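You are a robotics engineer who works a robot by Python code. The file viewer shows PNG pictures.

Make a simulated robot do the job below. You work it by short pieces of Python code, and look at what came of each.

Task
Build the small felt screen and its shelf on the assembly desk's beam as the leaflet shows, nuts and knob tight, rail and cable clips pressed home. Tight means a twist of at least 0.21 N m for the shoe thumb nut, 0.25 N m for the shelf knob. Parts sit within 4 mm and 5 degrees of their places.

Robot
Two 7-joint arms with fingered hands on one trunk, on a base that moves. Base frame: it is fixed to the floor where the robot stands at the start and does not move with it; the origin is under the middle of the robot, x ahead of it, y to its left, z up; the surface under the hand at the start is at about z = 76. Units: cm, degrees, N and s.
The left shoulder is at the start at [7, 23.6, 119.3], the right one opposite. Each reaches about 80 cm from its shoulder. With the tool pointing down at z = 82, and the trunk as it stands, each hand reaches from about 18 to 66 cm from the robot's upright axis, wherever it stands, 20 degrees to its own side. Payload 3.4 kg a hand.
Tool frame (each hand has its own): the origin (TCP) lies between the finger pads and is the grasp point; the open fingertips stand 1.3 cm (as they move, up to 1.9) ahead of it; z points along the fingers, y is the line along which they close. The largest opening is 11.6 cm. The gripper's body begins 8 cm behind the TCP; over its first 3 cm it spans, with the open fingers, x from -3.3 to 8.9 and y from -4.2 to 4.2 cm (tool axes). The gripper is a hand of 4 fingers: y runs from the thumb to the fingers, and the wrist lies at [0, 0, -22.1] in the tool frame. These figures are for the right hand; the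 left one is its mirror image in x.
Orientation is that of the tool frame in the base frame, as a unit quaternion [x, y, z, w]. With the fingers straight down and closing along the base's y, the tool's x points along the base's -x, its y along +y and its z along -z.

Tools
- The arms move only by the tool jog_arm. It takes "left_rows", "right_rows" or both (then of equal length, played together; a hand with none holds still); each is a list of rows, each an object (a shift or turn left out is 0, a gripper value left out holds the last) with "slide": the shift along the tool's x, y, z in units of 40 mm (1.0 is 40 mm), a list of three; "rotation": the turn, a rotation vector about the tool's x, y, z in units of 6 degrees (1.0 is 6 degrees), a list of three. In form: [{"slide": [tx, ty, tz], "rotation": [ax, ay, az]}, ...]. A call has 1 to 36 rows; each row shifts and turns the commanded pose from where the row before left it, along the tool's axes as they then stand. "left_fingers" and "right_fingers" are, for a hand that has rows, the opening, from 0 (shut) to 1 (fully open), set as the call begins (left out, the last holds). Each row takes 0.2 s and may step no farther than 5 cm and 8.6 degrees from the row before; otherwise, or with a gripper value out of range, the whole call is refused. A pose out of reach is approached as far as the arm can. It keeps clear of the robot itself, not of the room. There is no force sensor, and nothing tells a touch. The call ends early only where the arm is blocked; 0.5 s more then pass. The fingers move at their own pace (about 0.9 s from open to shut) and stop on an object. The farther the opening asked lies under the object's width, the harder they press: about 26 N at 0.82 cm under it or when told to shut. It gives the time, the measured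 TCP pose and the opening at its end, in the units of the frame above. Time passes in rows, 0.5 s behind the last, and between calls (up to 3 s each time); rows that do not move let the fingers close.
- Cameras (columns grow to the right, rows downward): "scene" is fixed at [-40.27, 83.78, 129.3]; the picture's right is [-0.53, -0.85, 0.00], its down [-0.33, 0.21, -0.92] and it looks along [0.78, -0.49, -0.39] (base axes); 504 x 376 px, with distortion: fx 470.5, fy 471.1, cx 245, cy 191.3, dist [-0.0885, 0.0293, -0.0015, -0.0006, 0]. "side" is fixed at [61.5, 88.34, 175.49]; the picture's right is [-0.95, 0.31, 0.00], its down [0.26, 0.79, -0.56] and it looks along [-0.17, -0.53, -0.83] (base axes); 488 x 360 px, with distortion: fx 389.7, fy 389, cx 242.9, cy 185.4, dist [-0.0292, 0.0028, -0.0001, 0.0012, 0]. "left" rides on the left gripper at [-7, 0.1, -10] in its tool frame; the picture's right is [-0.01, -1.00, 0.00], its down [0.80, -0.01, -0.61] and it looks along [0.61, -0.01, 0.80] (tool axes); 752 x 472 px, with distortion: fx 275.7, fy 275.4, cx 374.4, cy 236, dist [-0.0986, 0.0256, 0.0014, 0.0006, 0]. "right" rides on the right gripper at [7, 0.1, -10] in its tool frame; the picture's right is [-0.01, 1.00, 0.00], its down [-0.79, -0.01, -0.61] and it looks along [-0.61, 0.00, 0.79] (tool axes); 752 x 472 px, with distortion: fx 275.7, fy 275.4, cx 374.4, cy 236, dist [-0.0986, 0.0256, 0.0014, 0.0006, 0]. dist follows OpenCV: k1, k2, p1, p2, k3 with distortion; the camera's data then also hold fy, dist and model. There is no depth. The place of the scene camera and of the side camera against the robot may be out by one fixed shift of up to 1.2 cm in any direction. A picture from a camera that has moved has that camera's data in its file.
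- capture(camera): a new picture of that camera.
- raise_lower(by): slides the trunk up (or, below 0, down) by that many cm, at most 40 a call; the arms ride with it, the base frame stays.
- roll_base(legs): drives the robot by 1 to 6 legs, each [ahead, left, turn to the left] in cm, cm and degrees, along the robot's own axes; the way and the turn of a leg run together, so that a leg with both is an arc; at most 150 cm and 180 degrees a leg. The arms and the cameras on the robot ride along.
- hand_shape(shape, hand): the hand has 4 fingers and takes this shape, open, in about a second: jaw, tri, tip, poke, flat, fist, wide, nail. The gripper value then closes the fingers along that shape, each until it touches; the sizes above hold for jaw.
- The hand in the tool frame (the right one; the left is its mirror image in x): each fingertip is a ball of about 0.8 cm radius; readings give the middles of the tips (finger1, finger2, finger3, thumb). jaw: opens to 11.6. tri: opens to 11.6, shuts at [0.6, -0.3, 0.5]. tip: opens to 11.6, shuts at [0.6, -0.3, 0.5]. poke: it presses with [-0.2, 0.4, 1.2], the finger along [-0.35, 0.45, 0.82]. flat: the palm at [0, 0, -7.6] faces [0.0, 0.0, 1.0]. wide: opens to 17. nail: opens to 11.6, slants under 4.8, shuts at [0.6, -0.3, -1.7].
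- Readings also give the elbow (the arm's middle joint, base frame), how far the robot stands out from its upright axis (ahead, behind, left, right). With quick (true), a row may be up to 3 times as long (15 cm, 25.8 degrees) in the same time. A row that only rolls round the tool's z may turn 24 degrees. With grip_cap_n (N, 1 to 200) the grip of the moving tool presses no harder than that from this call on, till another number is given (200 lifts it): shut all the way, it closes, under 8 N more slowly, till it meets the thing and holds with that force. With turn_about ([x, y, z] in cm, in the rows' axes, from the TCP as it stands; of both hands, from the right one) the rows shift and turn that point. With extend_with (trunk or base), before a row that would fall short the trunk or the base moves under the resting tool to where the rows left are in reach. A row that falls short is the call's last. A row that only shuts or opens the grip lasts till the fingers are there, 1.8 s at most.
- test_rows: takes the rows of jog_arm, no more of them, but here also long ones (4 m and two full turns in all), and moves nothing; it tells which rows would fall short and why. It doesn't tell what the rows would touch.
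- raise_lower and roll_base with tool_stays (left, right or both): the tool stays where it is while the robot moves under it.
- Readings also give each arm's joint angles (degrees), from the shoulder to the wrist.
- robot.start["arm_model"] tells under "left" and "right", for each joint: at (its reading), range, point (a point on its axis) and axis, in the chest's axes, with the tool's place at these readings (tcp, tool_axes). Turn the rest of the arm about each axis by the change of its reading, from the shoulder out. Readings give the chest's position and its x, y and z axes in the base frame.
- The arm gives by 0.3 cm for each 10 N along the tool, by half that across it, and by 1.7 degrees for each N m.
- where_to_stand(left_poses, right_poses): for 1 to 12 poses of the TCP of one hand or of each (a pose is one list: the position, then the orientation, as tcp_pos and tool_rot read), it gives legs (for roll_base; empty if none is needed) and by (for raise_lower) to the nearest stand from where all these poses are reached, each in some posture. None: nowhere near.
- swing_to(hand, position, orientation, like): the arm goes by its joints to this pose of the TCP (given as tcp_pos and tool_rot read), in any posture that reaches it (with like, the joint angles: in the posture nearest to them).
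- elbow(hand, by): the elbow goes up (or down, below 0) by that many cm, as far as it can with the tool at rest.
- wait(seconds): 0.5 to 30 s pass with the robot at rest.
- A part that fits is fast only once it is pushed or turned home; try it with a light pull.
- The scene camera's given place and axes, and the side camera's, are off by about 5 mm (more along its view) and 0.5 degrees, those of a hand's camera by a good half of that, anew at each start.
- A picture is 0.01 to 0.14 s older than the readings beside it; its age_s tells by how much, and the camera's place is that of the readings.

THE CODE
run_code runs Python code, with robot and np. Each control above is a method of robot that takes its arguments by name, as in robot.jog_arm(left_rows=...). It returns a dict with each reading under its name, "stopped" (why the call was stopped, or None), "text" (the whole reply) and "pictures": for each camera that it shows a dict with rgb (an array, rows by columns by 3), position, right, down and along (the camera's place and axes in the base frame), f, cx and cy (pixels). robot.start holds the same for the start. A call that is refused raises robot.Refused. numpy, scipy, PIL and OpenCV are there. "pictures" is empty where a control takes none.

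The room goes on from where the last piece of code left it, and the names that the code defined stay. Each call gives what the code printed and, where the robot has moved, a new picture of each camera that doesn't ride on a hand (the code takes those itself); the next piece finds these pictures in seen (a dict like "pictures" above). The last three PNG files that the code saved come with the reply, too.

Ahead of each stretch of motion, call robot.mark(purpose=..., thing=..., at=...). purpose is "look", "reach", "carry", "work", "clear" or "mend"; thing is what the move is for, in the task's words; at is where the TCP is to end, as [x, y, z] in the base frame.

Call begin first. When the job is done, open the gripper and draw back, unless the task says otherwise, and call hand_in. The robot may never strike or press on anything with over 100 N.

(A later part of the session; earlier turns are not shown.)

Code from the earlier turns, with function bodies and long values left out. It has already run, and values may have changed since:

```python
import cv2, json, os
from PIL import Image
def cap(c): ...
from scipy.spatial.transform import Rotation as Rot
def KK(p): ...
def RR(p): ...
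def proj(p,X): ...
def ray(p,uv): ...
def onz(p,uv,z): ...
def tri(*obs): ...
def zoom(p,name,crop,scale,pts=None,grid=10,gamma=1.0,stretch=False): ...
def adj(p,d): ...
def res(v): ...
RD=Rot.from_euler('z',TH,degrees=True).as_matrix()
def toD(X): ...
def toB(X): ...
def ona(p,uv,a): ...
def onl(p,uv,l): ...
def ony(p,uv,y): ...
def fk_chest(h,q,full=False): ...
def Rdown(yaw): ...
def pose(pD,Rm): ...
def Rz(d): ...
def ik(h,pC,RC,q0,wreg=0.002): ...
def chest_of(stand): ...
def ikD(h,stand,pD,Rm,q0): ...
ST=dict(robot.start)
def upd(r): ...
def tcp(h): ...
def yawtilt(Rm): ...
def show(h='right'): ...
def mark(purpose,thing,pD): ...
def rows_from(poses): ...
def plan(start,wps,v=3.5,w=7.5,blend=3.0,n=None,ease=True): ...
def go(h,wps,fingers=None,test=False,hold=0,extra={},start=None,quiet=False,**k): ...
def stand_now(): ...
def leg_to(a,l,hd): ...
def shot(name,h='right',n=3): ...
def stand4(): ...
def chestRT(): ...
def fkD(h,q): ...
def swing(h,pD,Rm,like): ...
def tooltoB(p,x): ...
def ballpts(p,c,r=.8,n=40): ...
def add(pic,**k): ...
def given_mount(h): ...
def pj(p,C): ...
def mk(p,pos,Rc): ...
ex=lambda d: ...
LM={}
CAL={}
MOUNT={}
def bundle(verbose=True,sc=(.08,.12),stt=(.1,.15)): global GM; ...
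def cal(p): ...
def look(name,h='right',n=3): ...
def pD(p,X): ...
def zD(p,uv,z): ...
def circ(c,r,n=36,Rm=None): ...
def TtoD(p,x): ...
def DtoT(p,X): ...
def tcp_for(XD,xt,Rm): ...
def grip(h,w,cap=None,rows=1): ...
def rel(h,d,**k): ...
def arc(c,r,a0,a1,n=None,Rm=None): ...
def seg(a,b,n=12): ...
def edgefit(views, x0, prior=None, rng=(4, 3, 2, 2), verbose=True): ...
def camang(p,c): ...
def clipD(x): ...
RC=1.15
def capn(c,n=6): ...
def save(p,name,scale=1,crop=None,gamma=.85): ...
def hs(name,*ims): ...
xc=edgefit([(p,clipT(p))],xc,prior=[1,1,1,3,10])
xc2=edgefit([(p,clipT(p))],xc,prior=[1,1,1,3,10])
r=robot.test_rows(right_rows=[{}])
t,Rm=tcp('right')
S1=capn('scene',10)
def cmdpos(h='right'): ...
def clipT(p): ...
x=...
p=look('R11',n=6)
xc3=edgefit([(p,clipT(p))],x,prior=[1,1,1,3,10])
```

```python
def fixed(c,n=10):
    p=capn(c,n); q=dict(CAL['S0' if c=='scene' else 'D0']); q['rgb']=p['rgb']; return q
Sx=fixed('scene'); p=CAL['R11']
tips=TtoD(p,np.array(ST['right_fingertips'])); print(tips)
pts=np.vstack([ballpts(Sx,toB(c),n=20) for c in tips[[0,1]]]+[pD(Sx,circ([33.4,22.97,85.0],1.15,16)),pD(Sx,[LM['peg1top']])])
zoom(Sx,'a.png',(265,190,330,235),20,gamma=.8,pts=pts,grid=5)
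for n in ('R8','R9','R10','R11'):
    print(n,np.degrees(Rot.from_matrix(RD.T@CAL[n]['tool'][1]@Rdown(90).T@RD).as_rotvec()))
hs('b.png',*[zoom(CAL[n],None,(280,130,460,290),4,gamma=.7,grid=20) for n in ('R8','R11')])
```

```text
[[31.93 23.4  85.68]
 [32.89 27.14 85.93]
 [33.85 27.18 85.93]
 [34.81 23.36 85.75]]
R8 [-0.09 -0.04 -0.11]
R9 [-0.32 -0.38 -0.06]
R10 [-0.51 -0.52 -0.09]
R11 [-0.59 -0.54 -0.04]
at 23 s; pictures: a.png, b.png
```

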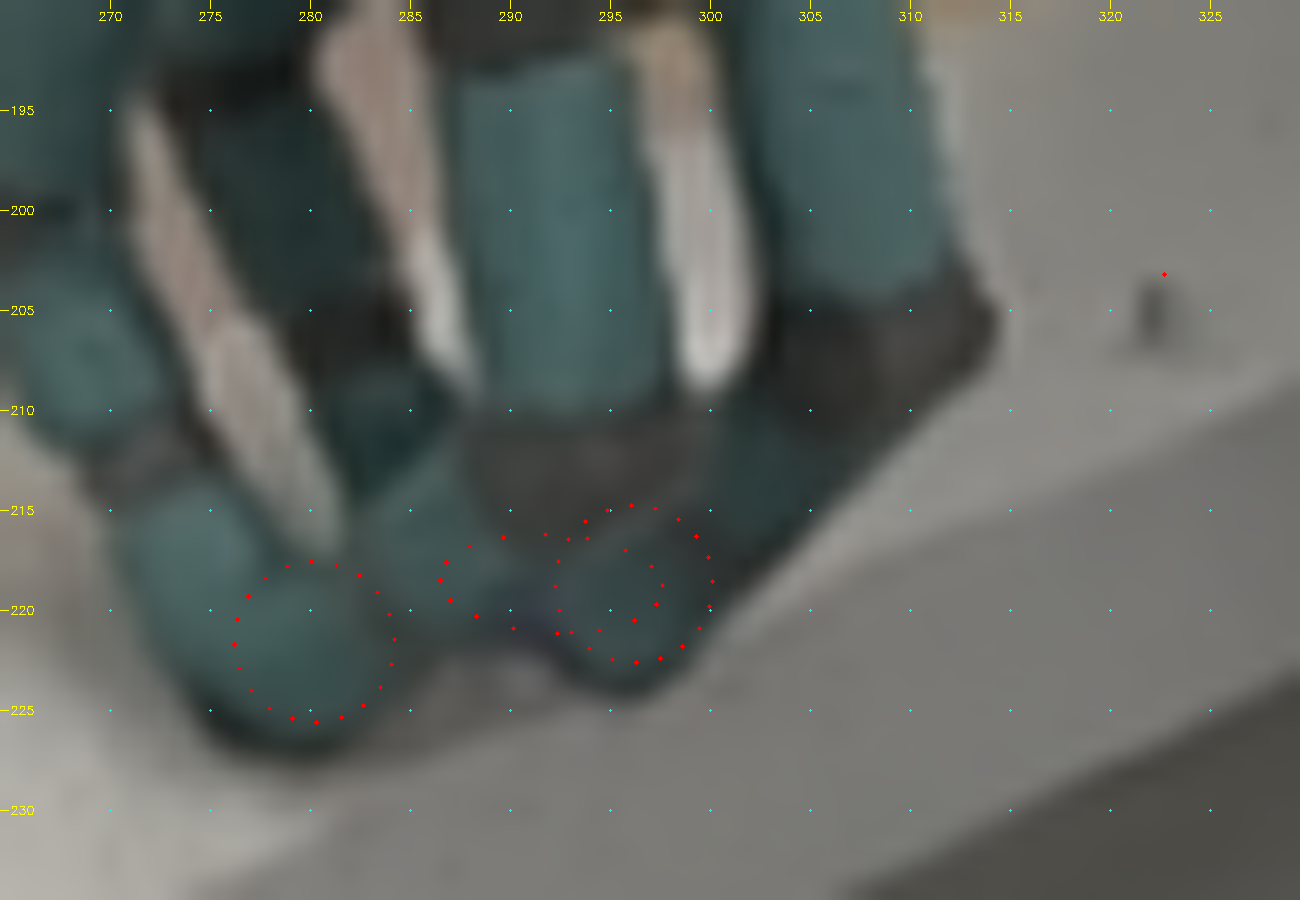

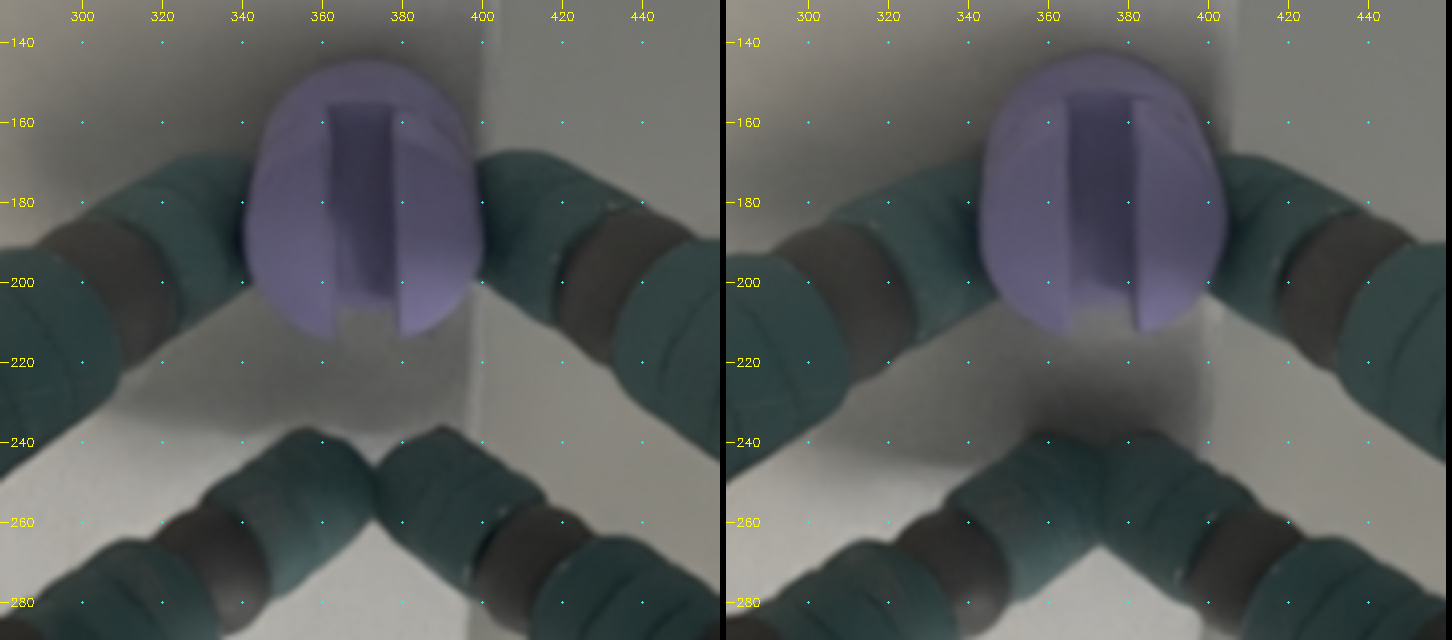

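```python
def cmd(h='right'): return cmdpos(h)
mark('work','cable clip',[33.4,24.87,88.6])
c0=cmd()
go('right',[([33.4,25.1,86.4],Rdown(90)),([33.4,24.9,88.9],Rdown(90))],start=(c0,Rdown(90)),fingers=3.4/11.6,v=1.0,blend=.5)
p=look('R12',n=6); print(p['tool'][0],ST['right_fingertips'])
def clipW(yaw=-90,far=True):
    def f(x):
        Rm=ex([x[3],x[4],0])@Rz(yaw); b=np.array(x[:3]); t=b+Rm@[0,0,2.0]; m=b+Rm@[0,0,1.2]
        return [arc(t,RC,25,155,Rm=Rm),arc(t,RC,205,335,Rm=Rm),arc(b,RC,-72,72,Rm=Rm),arc(m,RC,-12,12,Rm=Rm),arc(m,RC,168,192,Rm=Rm)]
    return f
x=edgefit([(p,clipW())],[33.4,22.97,84.9,0,0],prior=[1,1,1,2,2])
Sx=fixed('scene')
hs('a.png',zoom(p,None,(300,120,450,290),5,gamma=.7,pts=pD(p,np.vstack(clipW()(x)))),zoom(Sx,None,(275,200,315,230),20,gamma=.8,grid=5,pts=pD(Sx,np.vstack([circ([33.4,22.97,84.5],1.15,16),circ([33.4,22.97,86.5],1.15,16)]))))
```

```text
right t 24.5 pD [33.28 24.85 88.96] rpy [-0.09 -0.07 89.9 ] w 3.48 q [63.2, 20.0, -82.2, 113.6, -114.1, 98.1, 115.9] elbow [ 43.8   -3.68 108.24] chest z 119.71
[33.35 24.84 88.95] [[1.86, 2.5, 0.43], [-1.88, 2.43, 0.47], [-1.89, -2.49, 0.53], [1.8, -2.46, 0.55]]
fit [33.184, 22.916, 84.889, -1.604, 4.848] sd [0.017, 0.018, 0.041, 0.523, 0.572] med px 0.26
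at 25 s; pictures: scene, side, a.png
```

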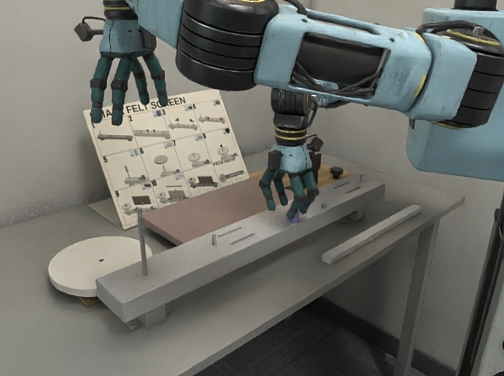

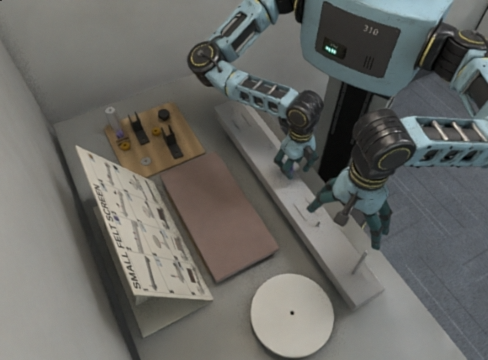

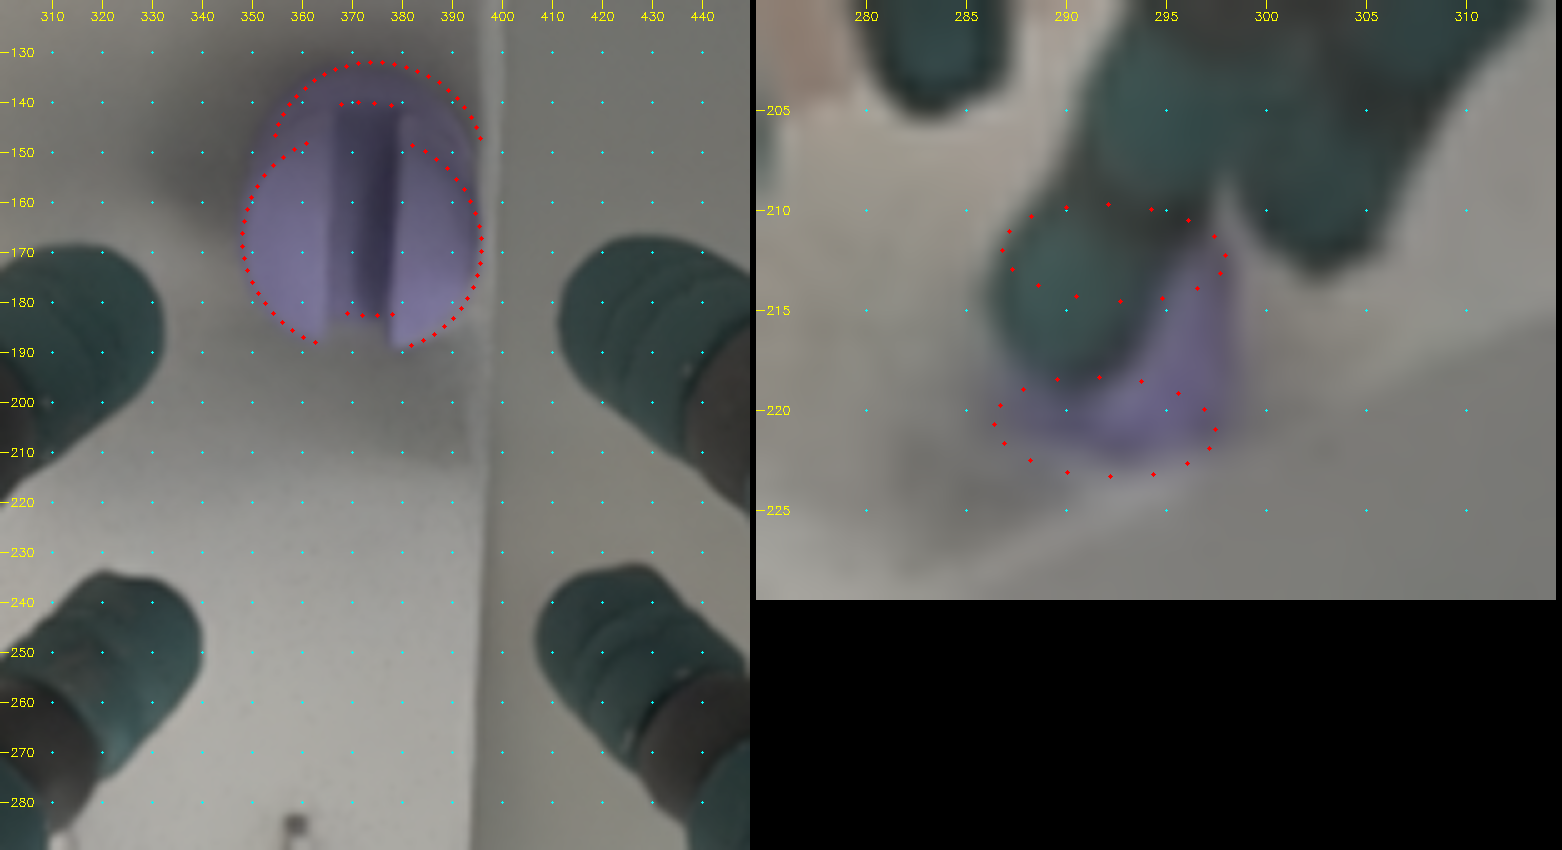

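```python
rel('right',[0.05,0,-.3],fingers=0.0,n=2); print(ST['right_fingertips'])
rel('right',[0,0,-1.4],n=5,hold=1); print('cmd',cmd(),ST['right_fingertips'])
p=look('R13',n=6); print(p['tool'][0]);Sx=fixed('scene')
hs('a.png',zoom(p,None,(300,120,450,290),5,gamma=.7,pts=pD(p,np.vstack([circ([33.4,22.97,84.5],1.15,16),circ([33.4,22.97,86.5],1.15,16)]))),zoom(Sx,None,(275,200,315,230),20,gamma=.8,grid=5,pts=pD(Sx,np.vstack([circ([33.4,22.97,84.5],1.15,16),circ([33.4,22.97,86.5],1.15,16)]))))
```

```text
right t 25.6 pD [33.46 24.9  88.6 ] rpy [-0.09 -0.07 89.9 ] w 0.95 q [63.0, 19.9, -82.5, 113.3, -114.4, 97.7, 115.6] elbow [ 43.77  -3.63 108.2 ] chest z 119.71
[[1.91, 1.37, 0.57], [-1.92, 1.31, 0.51], [-1.9, -1.34, 0.52], [1.79, -1.23, 0.44]]
right t 27.1 pD [33.46 25.05 88.2 ] rpy [-0.13  0.34 89.99] w 0.0 q [62.7, 19.6, -82.9, 112.2, -114.8, 97.4, 115.1] elbow [ 43.89  -3.57 108.09] chest z 119.79
cmd [33.44 24.92 87.22] [[1.89, 0.54, 0.36], [-1.85, 0.53, 0.45], [-1.89, -0.55, 0.44], [1.84, -0.39, 0.24]]
[33.43 24.95 88.25]
at 27 s; pictures: scene, side, a.png
```

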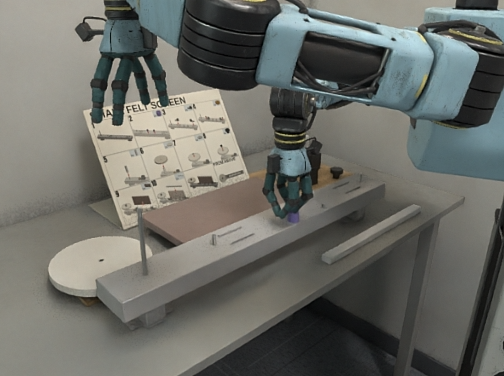

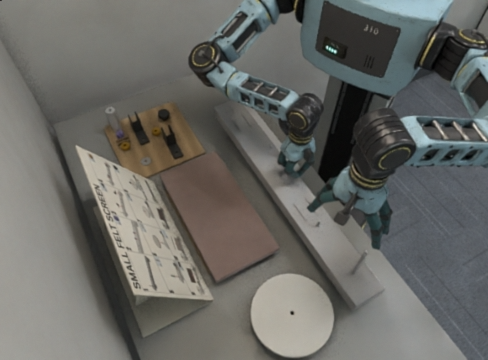

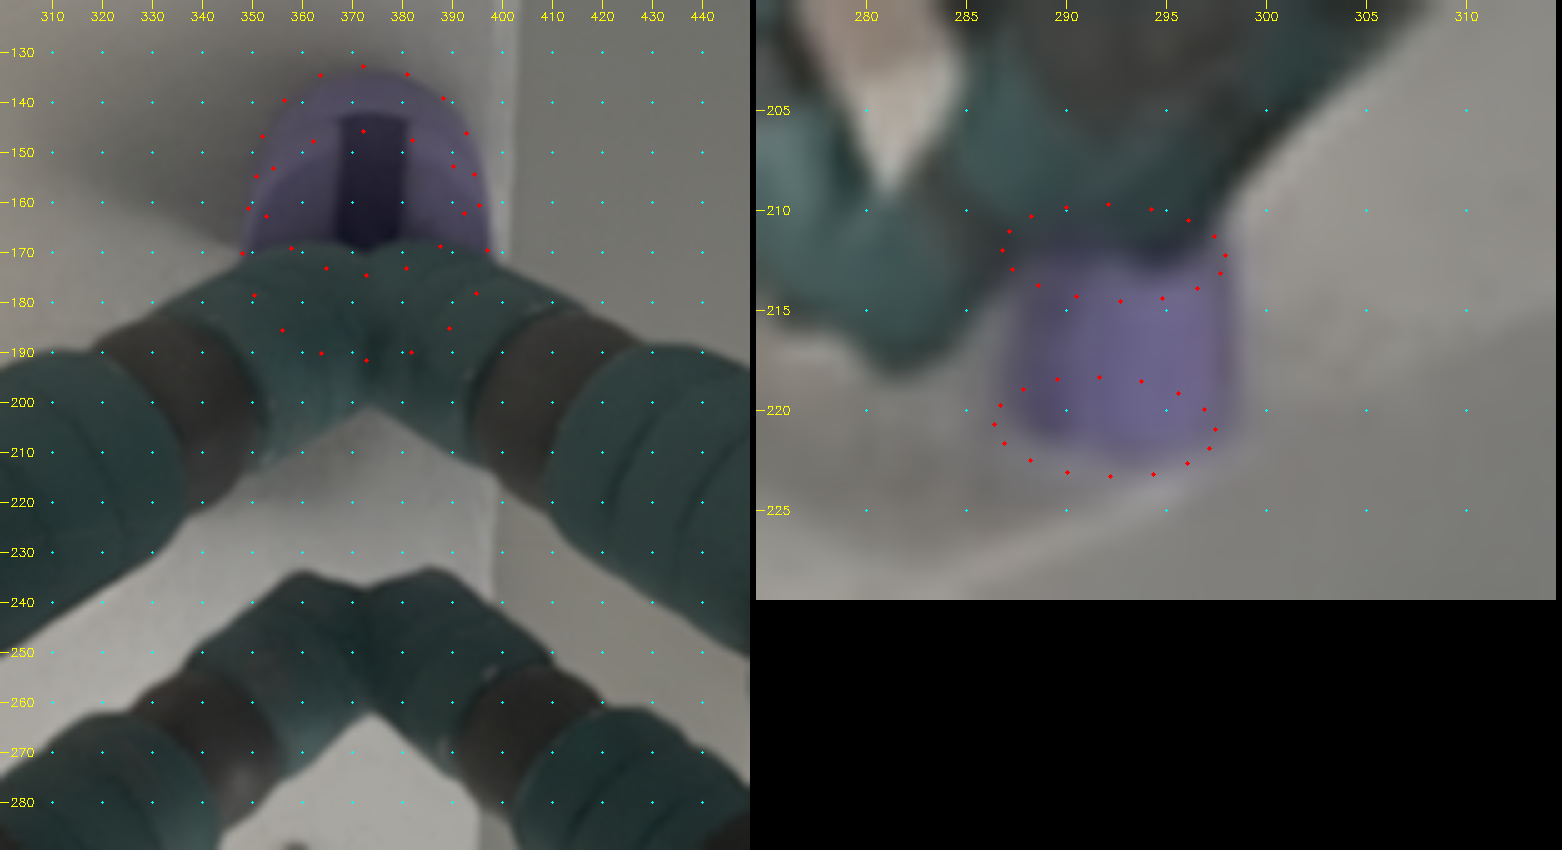

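```python
p=CAL['R7']; print('studL base near edge',[onl(p,(345.2,317.7),l) for l in (41.11,41.16,41.21)])
p=CAL['R2']; print('studR base edge',[ona(p,(651.7,144.5),a) for a in (36.67,36.72)],LM['studRtop'])
p=CAL['R3']
a=zoom(p,None,(645,348,680,378),20,grid=5,stretch=True,pts=pD(p,np.vstack([circ(LM['peg1top'],.35,12),circ(LM['peg1top']-[0,0,.9],.35,12)])))
p=CAL['R1']
b=zoom(p,None,(420,15,450,42),20,grid=5,stretch=True,pts=pD(p,np.vstack([circ(LM['peg1top'],.35,12)])))
hs('a.png',a,b)
p=CAL['S0']
hs('b.png',zoom(p,None,(280,207,305,230),28,grid=5,stretch=True,pts=pD(p,np.vstack([circ(LM['peg2top'],.35,8),circ(LM['peg2top']-[0,0,.9],.35,8)]))),zoom(Sx,None,(280,207,305,230),28,grid=5,stretch=True))
for n in ('R12','R13'):
    p=CAL[n]
    def f(x):
        b=np.array(x[:3]);Rm=Rz(-90);return [arc(b+[0,0,2],RC,25,75,Rm=Rm),arc(b+[0,0,2],RC,-75,-25,Rm=Rm),arc(b,RC,-50,50,Rm=Rm),arc(b+[0,0,1.15],RC,-12,12,Rm=Rm)]+([arc(b+[0,0,2],RC,100,155,Rm=Rm),arc(b+[0,0,2],RC,205,260,Rm=Rm)] if n=='R12' else [])
    edgefit([(p,f)],[33.4,22.97,84.8],prior=[.1,.05,1])
```

```text
studL base near edge [array([36.37, 41.11, 84.6 ]), array([36.38, 41.16, 84.56]), array([36.38, 41.21, 84.53])]
studR base edge [array([36.67, -5.49, 84.75]), array([36.72, -5.5 , 84.8 ])] [36.32 -5.59 87.09]
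fit [33.332, 22.96, 84.844] sd [0.006, 0.02, 0.044] med px 0.25
fit [33.305, 22.942, 84.866] sd [0.008, 0.042, 0.145] med px 0.25
at 27 s; pictures: a.png, b.png
```

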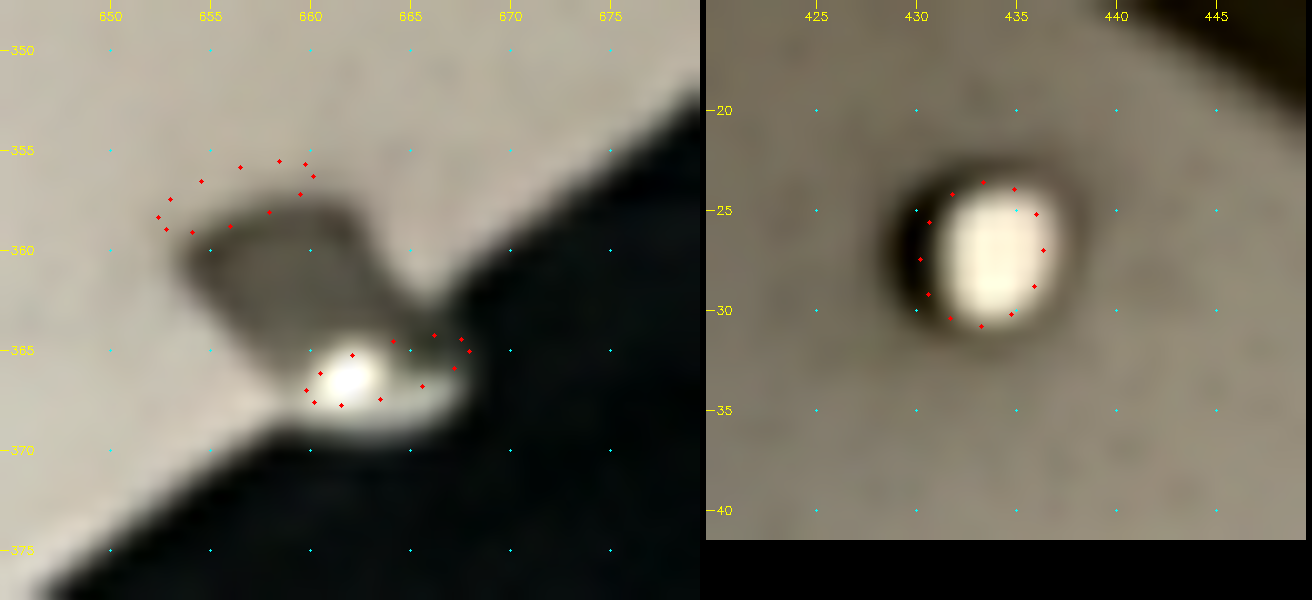

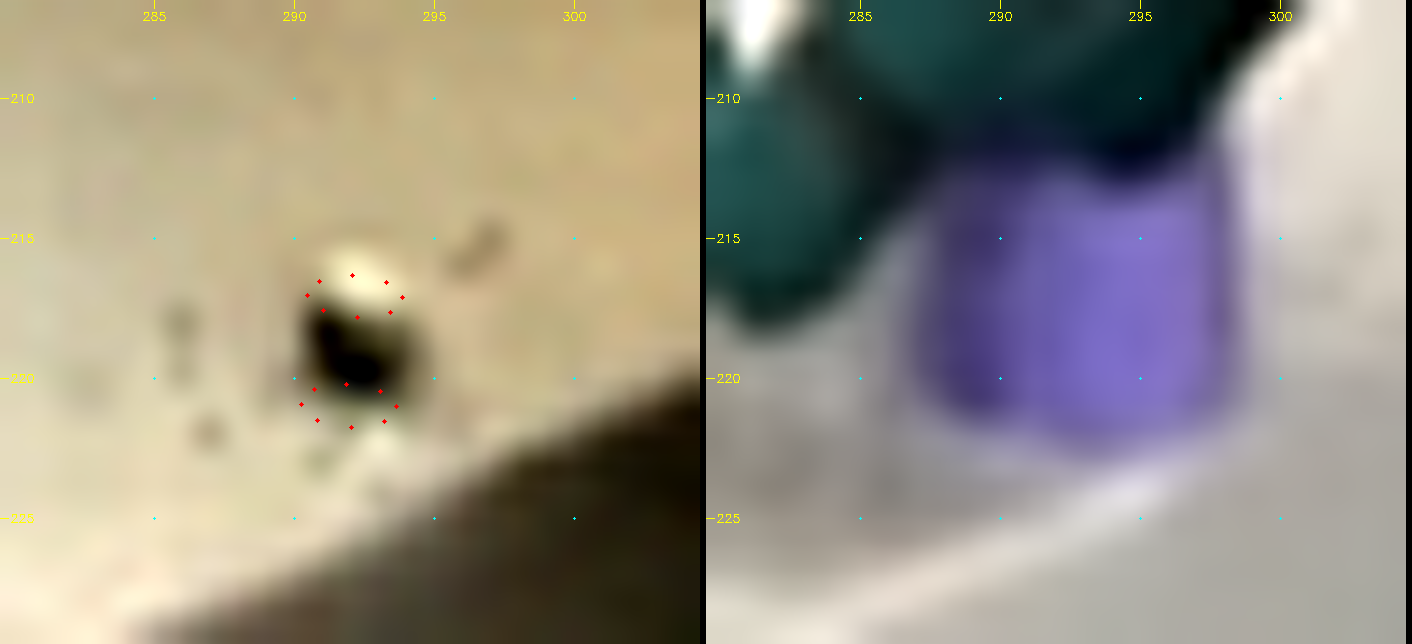

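```python
Sa=Sx
rel('right',[0,0,-.6],n=2,hold=1); print('cmd',cmd(),ST['right_fingertips'])
p=look('R14',n=6); print(p['tool'][0]);Sx=fixed('scene')
def purp(p): im=p['rgb'].astype(float); return im[...,2]-im[...,1]
for s_ in (Sa,Sx): print(np.round(purp(s_)[218:226,291:296].mean(1),1))
def f(x):
    b=np.array(x[:3]);Rm=Rz(-90);return [arc(b+[0,0,2],RC,25,75,Rm=Rm),arc(b+[0,0,2],RC,-75,-25,Rm=Rm),arc(b,RC,-50,50,Rm=Rm),arc(b+[0,0,1.15],RC,-12,12,Rm=Rm)]
edgefit([(p,f)],[33.4,22.97,84.8],prior=[.1,.05,1])
hs('a.png',zoom(Sa,None,(280,207,305,230),28,grid=5,stretch=True),zoom(Sx,None,(280,207,305,230),28,grid=5,stretch=True))
```

```text
right t 28.2 pD [33.4  24.95 88.17] rpy [-0.33  0.76 90.06] w 0.0 q [62.8, 19.2, -83.1, 111.6, -114.9, 97.7, 114.8] elbow [ 43.83  -3.54 107.77] chest z 119.72
cmd [33.44 24.92 86.62] [[1.89, 0.54, 0.36], [-1.85, 0.53, 0.45], [-1.89, -0.55, 0.44], [1.84, -0.39, 0.24]]
[33.32 24.95 88.2 ]
[38.1 38.8 38.  33.8 23.9 11.7  3.  -1.1]
[38.3 39.2 38.2 33.9 23.7 11.8  3.6 -0.7]
fit [33.285, 22.532, 86.173] sd [0.01, 0.07, 0.242] med px 0.36
at 28 s; pictures: scene, side, a.png
```

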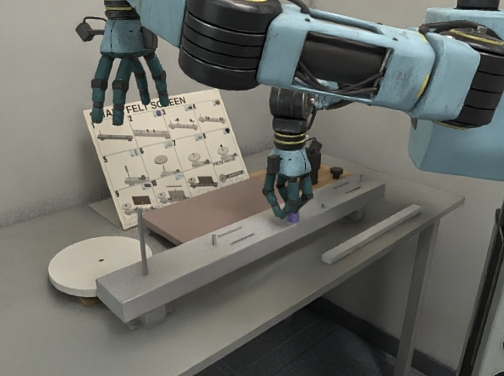

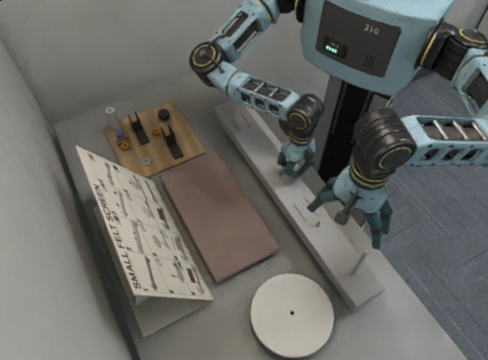

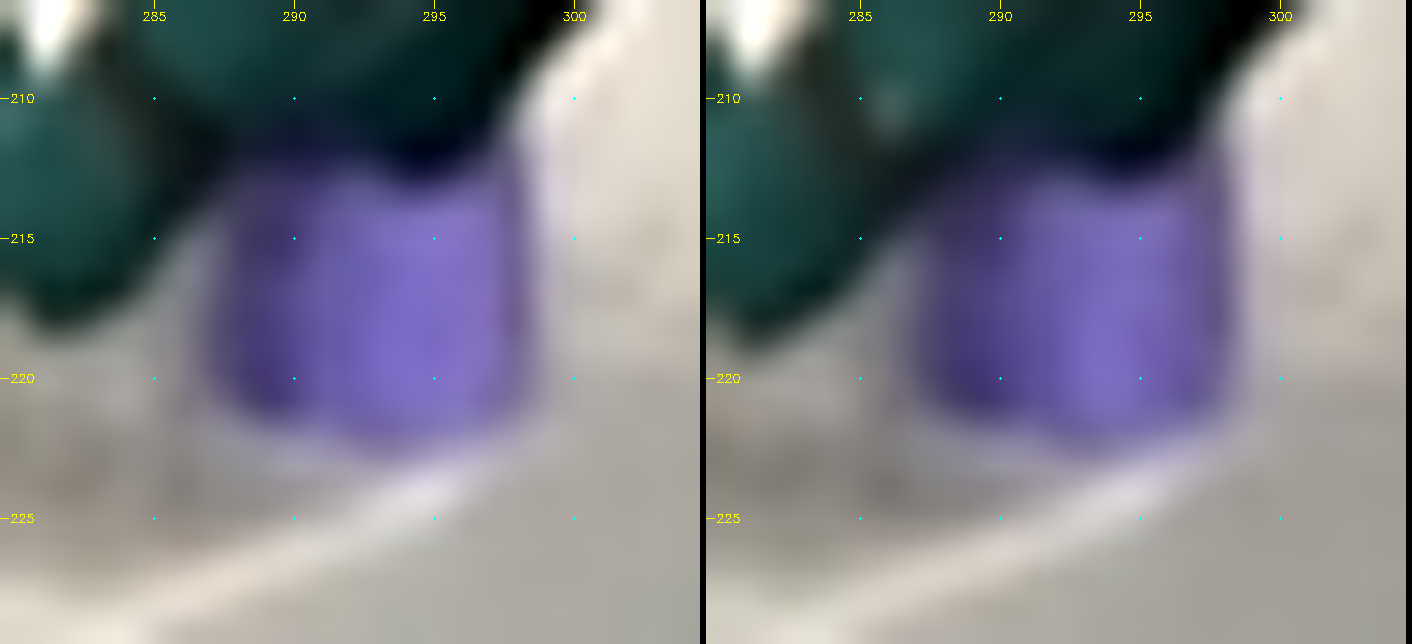

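```python
def onx(p,uv,x):
    m=MOUNT[p['hand']]; t,Rm=p['tool']; o=DtoT(p,toD(p['position'])); d=Rm.T@ray(p,uv); return o+d*(x-o[0])/d[0]
def gridx(p,x,ys,zs): return pD(p,TtoD(p,np.array([[x,y,z] for y in ys for z in zs])))
def overlay(p,name,x,crop=(150,150,600,400),s=3.3):
    im=zoom(p,None,crop,s,grid=0,gamma=.6)
    f=lambda uv:(int((uv[0]-crop[0]+.5)*s),int((uv[1]-crop[1]+.5)*s))
    for y in range(-8,9):
        pts=[f(uv) for uv in gridx(p,x,[y],np.linspace(-8,2,21))]
        cv2.polylines(im,[np.array(pts)],False,(255,255,0) if y%2==0 else (120,120,0),1); cv2.putText(im,str(y),pts[-1],0,.45,(255,0,0),1)
    for z in range(-8,3):
        pts=[f(uv) for uv in gridx(p,x,np.linspace(-8,8,33),[z])]
        cv2.polylines(im,[np.array(pts)],False,(0,255,255) if z%2==0 else (0,120,120),1); cv2.putText(im,str(z),pts[16],0,.45,(255,0,0),1)
    Image.fromarray(im).save(name)
overlay(CAL['R3'],'a.png',1.9); overlay(CAL['R3'],'b.png',-1.9); overlay(CAL['R13'],'c.png',1.9)
```

```text
at 28 s; pictures: a.png, b.png, c.png
```

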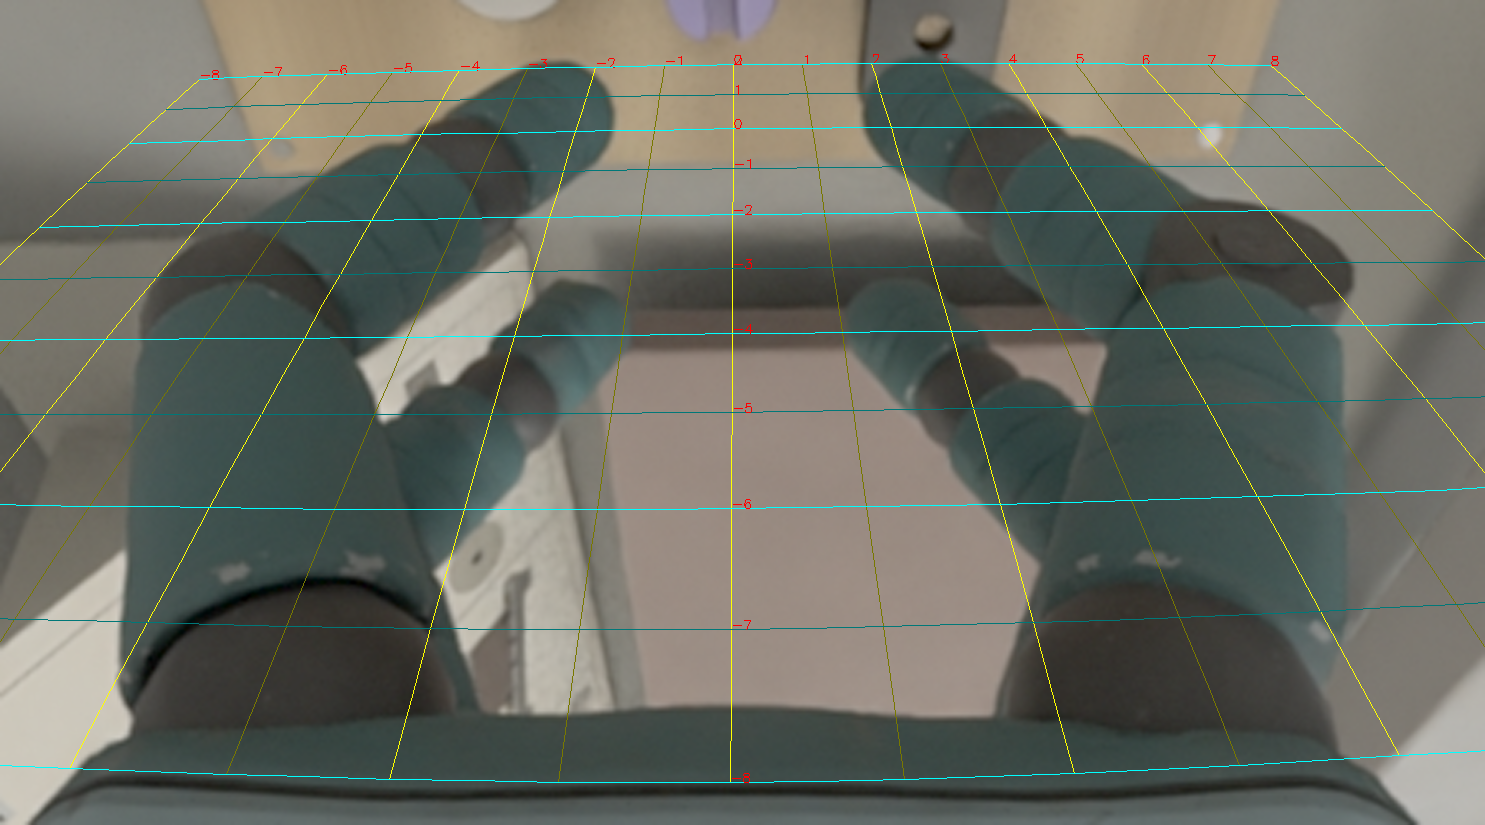

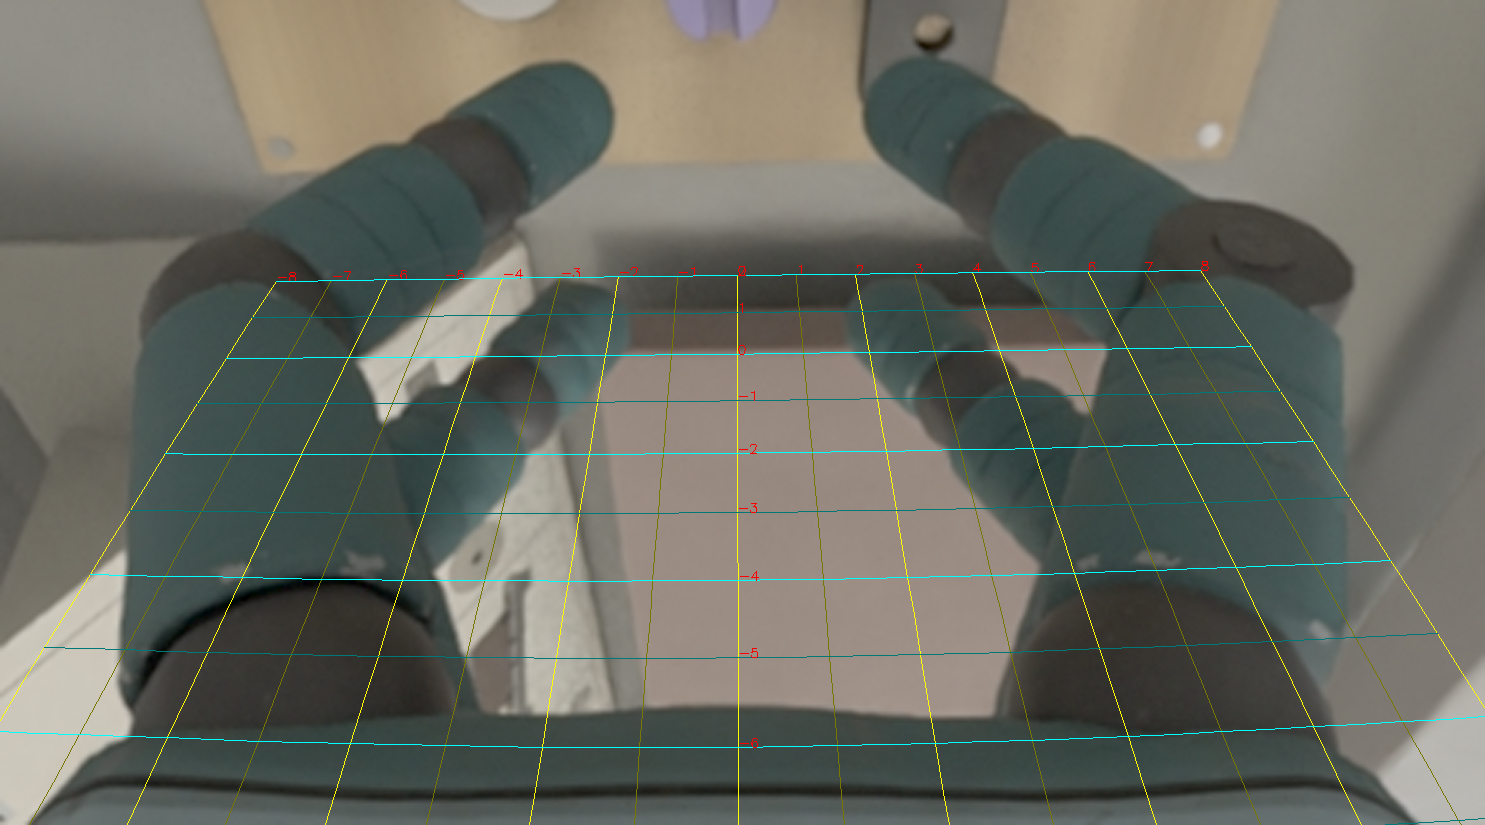

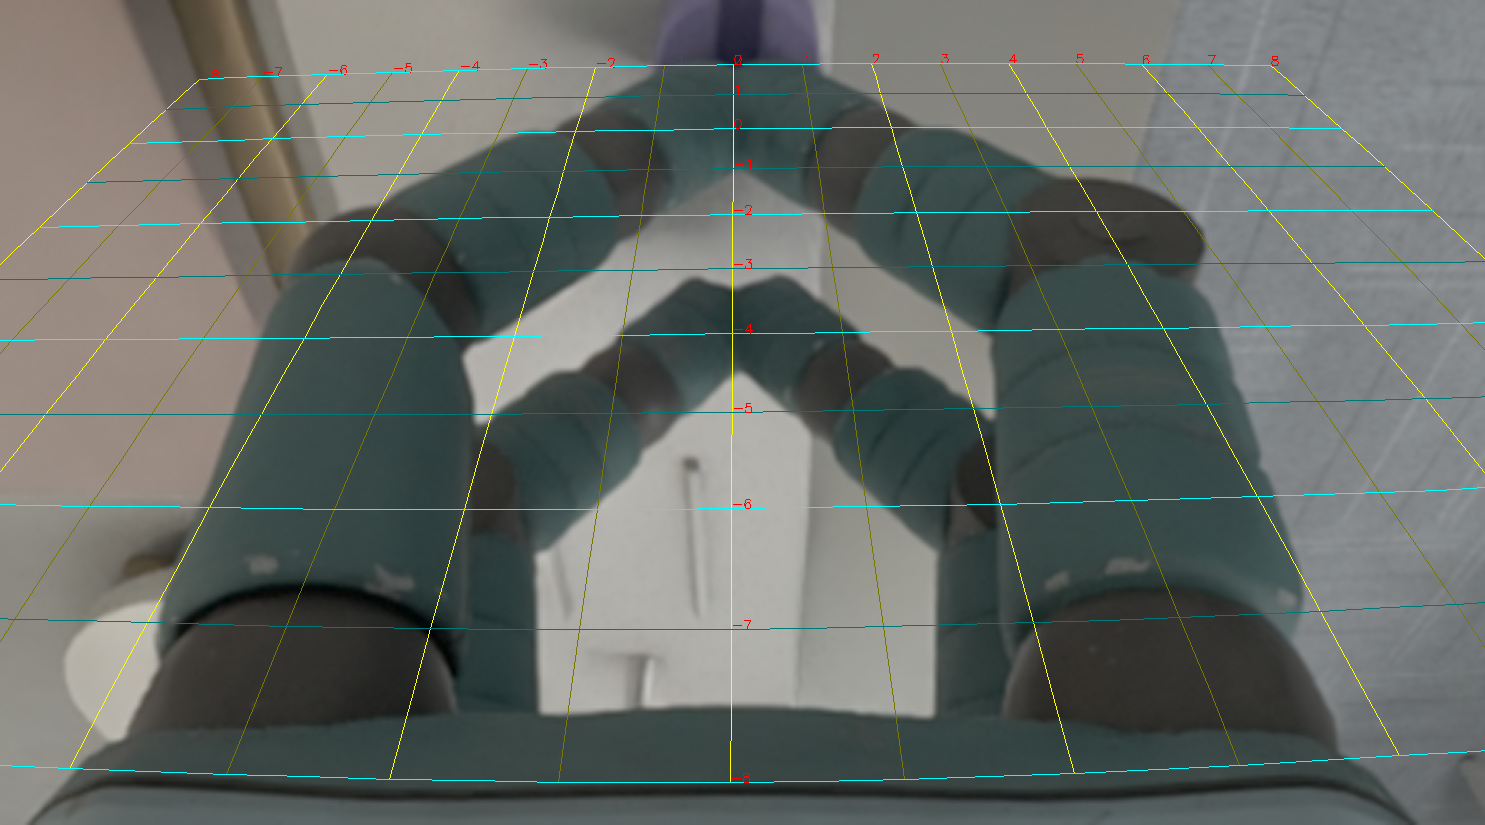

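```python
def finger_pts(x,sg,yt,zt=.42):
    pip=np.array([3.75+.535*(yt-.5),-3.3-.16*(yt-.5)]) if yt<3.5 else np.array([5.35+.3*(yt-3.5),-3.8])
    tip=np.array([yt,zt]);dip=tip+(pip-tip)*.33;mcp=np.array([3.0,-7.7]);out=[]
    for a,b,r0,r1,n in((tip,dip,.9,.92,3),(dip,pip,.92,1.12,5),(pip,mcp,1.15,1.2,6)):
        for t in np.linspace(0,1,n): q=a+(b-a)*t; out.append([x,sg*q[0],q[1],r0+(r1-r0)*t])
    return out
def hand_pts(yf,yr,mirror=False,body=True):
    P=finger_pts(1.9,1,yf)+finger_pts(1.9,-1,yf)+finger_pts(-1.9,1,yr)+finger_pts(-1.9,-1,yr)
    if body:
        P+=[[x,y,z,1.0] for x in np.linspace(-2.3,2.3,5) for y in np.linspace(-3.2,3.2,6) for z in(-8.6,-11.3)]
        P+=[[x,y,-10.3,1.7] for x in(4,5.5,7.2) for y in(-1,0,1)]+[[0,0,z,4.2] for z in(-14,-17,-20)]+[[0,0,-22.1,6]]
    P=np.array(P)
    if mirror: P[:,0]*=-1
    return P
def d_box(X,lo,hi):
    q=np.maximum(np.array(lo)-X,X-np.array(hi)); return np.linalg.norm(np.maximum(q,0),axis=-1)+np.minimum(q.max(-1),0)
def d_cyl(X,c,r,z0,z1):
    q=np.stack([np.linalg.norm(X[...,:2]-np.array(c[:2]),axis=-1)-r,np.maximum(z0-X[...,2],X[...,2]-z1)],-1); return np.linalg.norm(np.maximum(q,0),axis=-1)+np.minimum(q.max(-1),0)
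c=CAL['R1']
print('rib1',zD(c,(168.5,160),77.1),zD(c,(168.7,180),77.1),'rib2',zD(c,(176.5,162),77.1),zD(c,(176.3,184),77.1))
print('sleeve',edgefit([(CAL[n],lambda x:[arc(x[:3],x[3],0,354)]) for n in('R0','R1')],[70.81,-24.48,85.4,1.4]))
print('nut',edgefit([(CAL[n],lambda x:[arc(x[:3],x[3],0,354)]) for n in('R0','R1','L0')],[59.82,-16.21,77.9,1.5]))
print('knob',edgefit([(CAL[n],lambda x:[arc(x[:3],x[3],*a_)]) for n,a_ in(('R0',(-60,60)),('R1',(-150,0)),('L0',(-170,-10)))],[54.84,-21.29,79.0,2.]))
OB={'tray':lambda X:X[...,2]-76.4,
'sleeve':lambda X:d_cyl(X,(70.81,-24.48),1.45,76,85.45),
'shoeBp':lambda X:d_box(X,(63.0,-24.0,76),(66.3,-13.7,76.95)),
'shoeB':lambda X:d_box(X,(63.2,-24.0,76),(66.1,-19.45,81.7)),
'ribs':lambda X:d_box(X,(69.0,-18.8,76),(73.0,-17.0,77.2)),
'nutB':lambda X:d_cyl(X,(70.99,-15.13),1.55,76,77.95),
'nutA':lambda X:d_cyl(X,(59.82,-16.21),1.55,76,77.95),
'knob':lambda X:d_cyl(X,(54.84,-21.29),2.05,76,79.1),
'shoeA':lambda X:d_box(X,(55.75,-13.25,76),(58.6,-8.7,81.7))}
def clear(t,Rm,P,obs):
    X=t+toD(P[:,:3]@Rm.T); return {k:float((OB[k](X)-P[:,3]).min()) for k in obs}
def Rtool(yaw,beta=0,gamma=0): return Rdown(yaw)@ex([0,beta,0])@ex([gamma,0,0])
out=[]
for pair in(1,-1):
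  P=np.vstack([hand_pts(2.2,2.2),hand_pts(*((1.6,.5) if pair==1 else (.5,1.6))),hand_pts(1.5,1.5,body=False)])
  for yaw in range(-60,270,10):
    for beta in range(-40,41,5):
      for gamma in(-10,-5,0,5,10):
        Rm=Rtool(yaw,beta,gamma);t=tcp_for([71.03,-20.6,77.8],[1.9*pair,0,.42],Rm);cl=clear(t,Rm,P,OB);k=min(cl,key=cl.get);out.append((round(cl[k],2),pair,yaw,beta,gamma,k))
out.sort(reverse=True)
for o in out[:25]: print(o)
```

```text
rib1 [ 68.75 -19.09  77.1 ] [ 73.05 -18.98  77.1 ] rib2 [ 68.56 -17.65  77.1 ] [ 73.35 -17.53  77.1 ]
fit [70.88, -24.517, 85.301, 1.499] sd [0.028, 0.019, 0.027, 0.008] med px 0.12
sleeve [ 70.88 -24.52  85.3    1.5 ]
fit [59.784, -16.187, 77.991, 1.446] sd [0.011, 0.014, 0.021, 0.007] med px 0.25
nut [ 59.78 -16.19  77.99   1.45]
fit [54.832, -21.229, 79.118, 1.943] sd [0.014, 0.042, 0.04, 0.026] med px 0.17
knob [ 54.83 -21.23  79.12   1.94]
(-0.07, 1, 80, -15, -10, 'sleeve')
(-0.07, -1, 260, 15, 10, 'sleeve')
(-0.13, 1, 60, -10, -10, 'nutB')
(-0.13, -1, 240, 10, 10, 'nutB')
(-0.15, 1, 40, -5, -10, 'sleeve')
(-0.15, -1, 220, 5, 10, 'sleeve')
(-0.16, 1, 70, -10, -10, 'nutB')
(-0.16, -1, 250, 10, 10, 'nutB')
(-0.21, 1, 30, 5, -10, 'tray')
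(-0.21, -1, 210, -5, 10, 'tray')
(-0.26, 1, 60, -10, -5, 'nutB')
(-0.26, 1, 50, -10, -10, 'sleeve')
(-0.26, -1, 240, 10, 5, 'nutB')
(-0.26, -1, 230, 10, 10, 'sleeve')
(-0.28, 1, 80, -10, -10, 'nutB')
(-0.28, 1, 70, -15, -10, 'sleeve')
(-0.28, -1, 260, 10, 10, 'nutB')
(-0.28, -1, 250, 15, 10, 'sleeve')
(-0.29, 1, 30, 0, -10, 'sleeve')
(-0.29, -1, 210, 0, 10, 'sleeve')
(-0.3, 1, 90, -15, -10, 'sleeve')
(-0.31, 1, 60, -15, -10, 'sleeve')
(-0.31, -1, 240, 15, 10, 'sleeve')
(-0.33, 1, 40, 0, -10, 'nutB')
(-0.33, -1, 220, 0, 10, 'nutB')
at 28 s; pictures: none, as the robot has not moved
```

```python
mark('reach','cable clip',[71.5,-18.8,78.5])
c0=cmd()
wps=[([33.6,24.5,91.5],Rdown(90)),([50,5,94],Rdown(85)),([69.5,-16.5,92],Rdown(75))]
go('right',wps,start=(c0,Rdown(90)),test=True,blend=4)
go('right',wps,start=(c0,Rdown(90)),fingers=3.0/11.6,blend=4,hold=1)
p=look('R15',n=6); print(p['tool'][0],ST['right_fingertips'])
save(p,'a.png',2); zoom(p,'b.png',(270,20,500,260),6,gamma=.7)
```

```text
every row is in reach
right fingertips at the last pose, as now bent (base frame): [[70.8, -4.7, 91.8], [71.1, -0.9, 91.7], [72.1, -1.0, 91.7], [71.7, -4.7, 91.8]]
right t 33.4 pD [ 69.74 -16.48  92.02] rpy [-0.25  0.23 75.05] w 2.98 q [66.5, 70.0, -67.0, 68.8, -97.9, 87.6, 37.8] elbow [ 40.24 -25.75 116.04] chest z 119.54
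[ 69.74 -16.44  92.08] [[1.91, 2.23, 0.58], [-1.84, 2.27, 0.52], [-1.93, -2.24, 0.52], [1.79, -2.33, 0.57]]
at 33 s; pictures: scene, side, a.png, b.png
```

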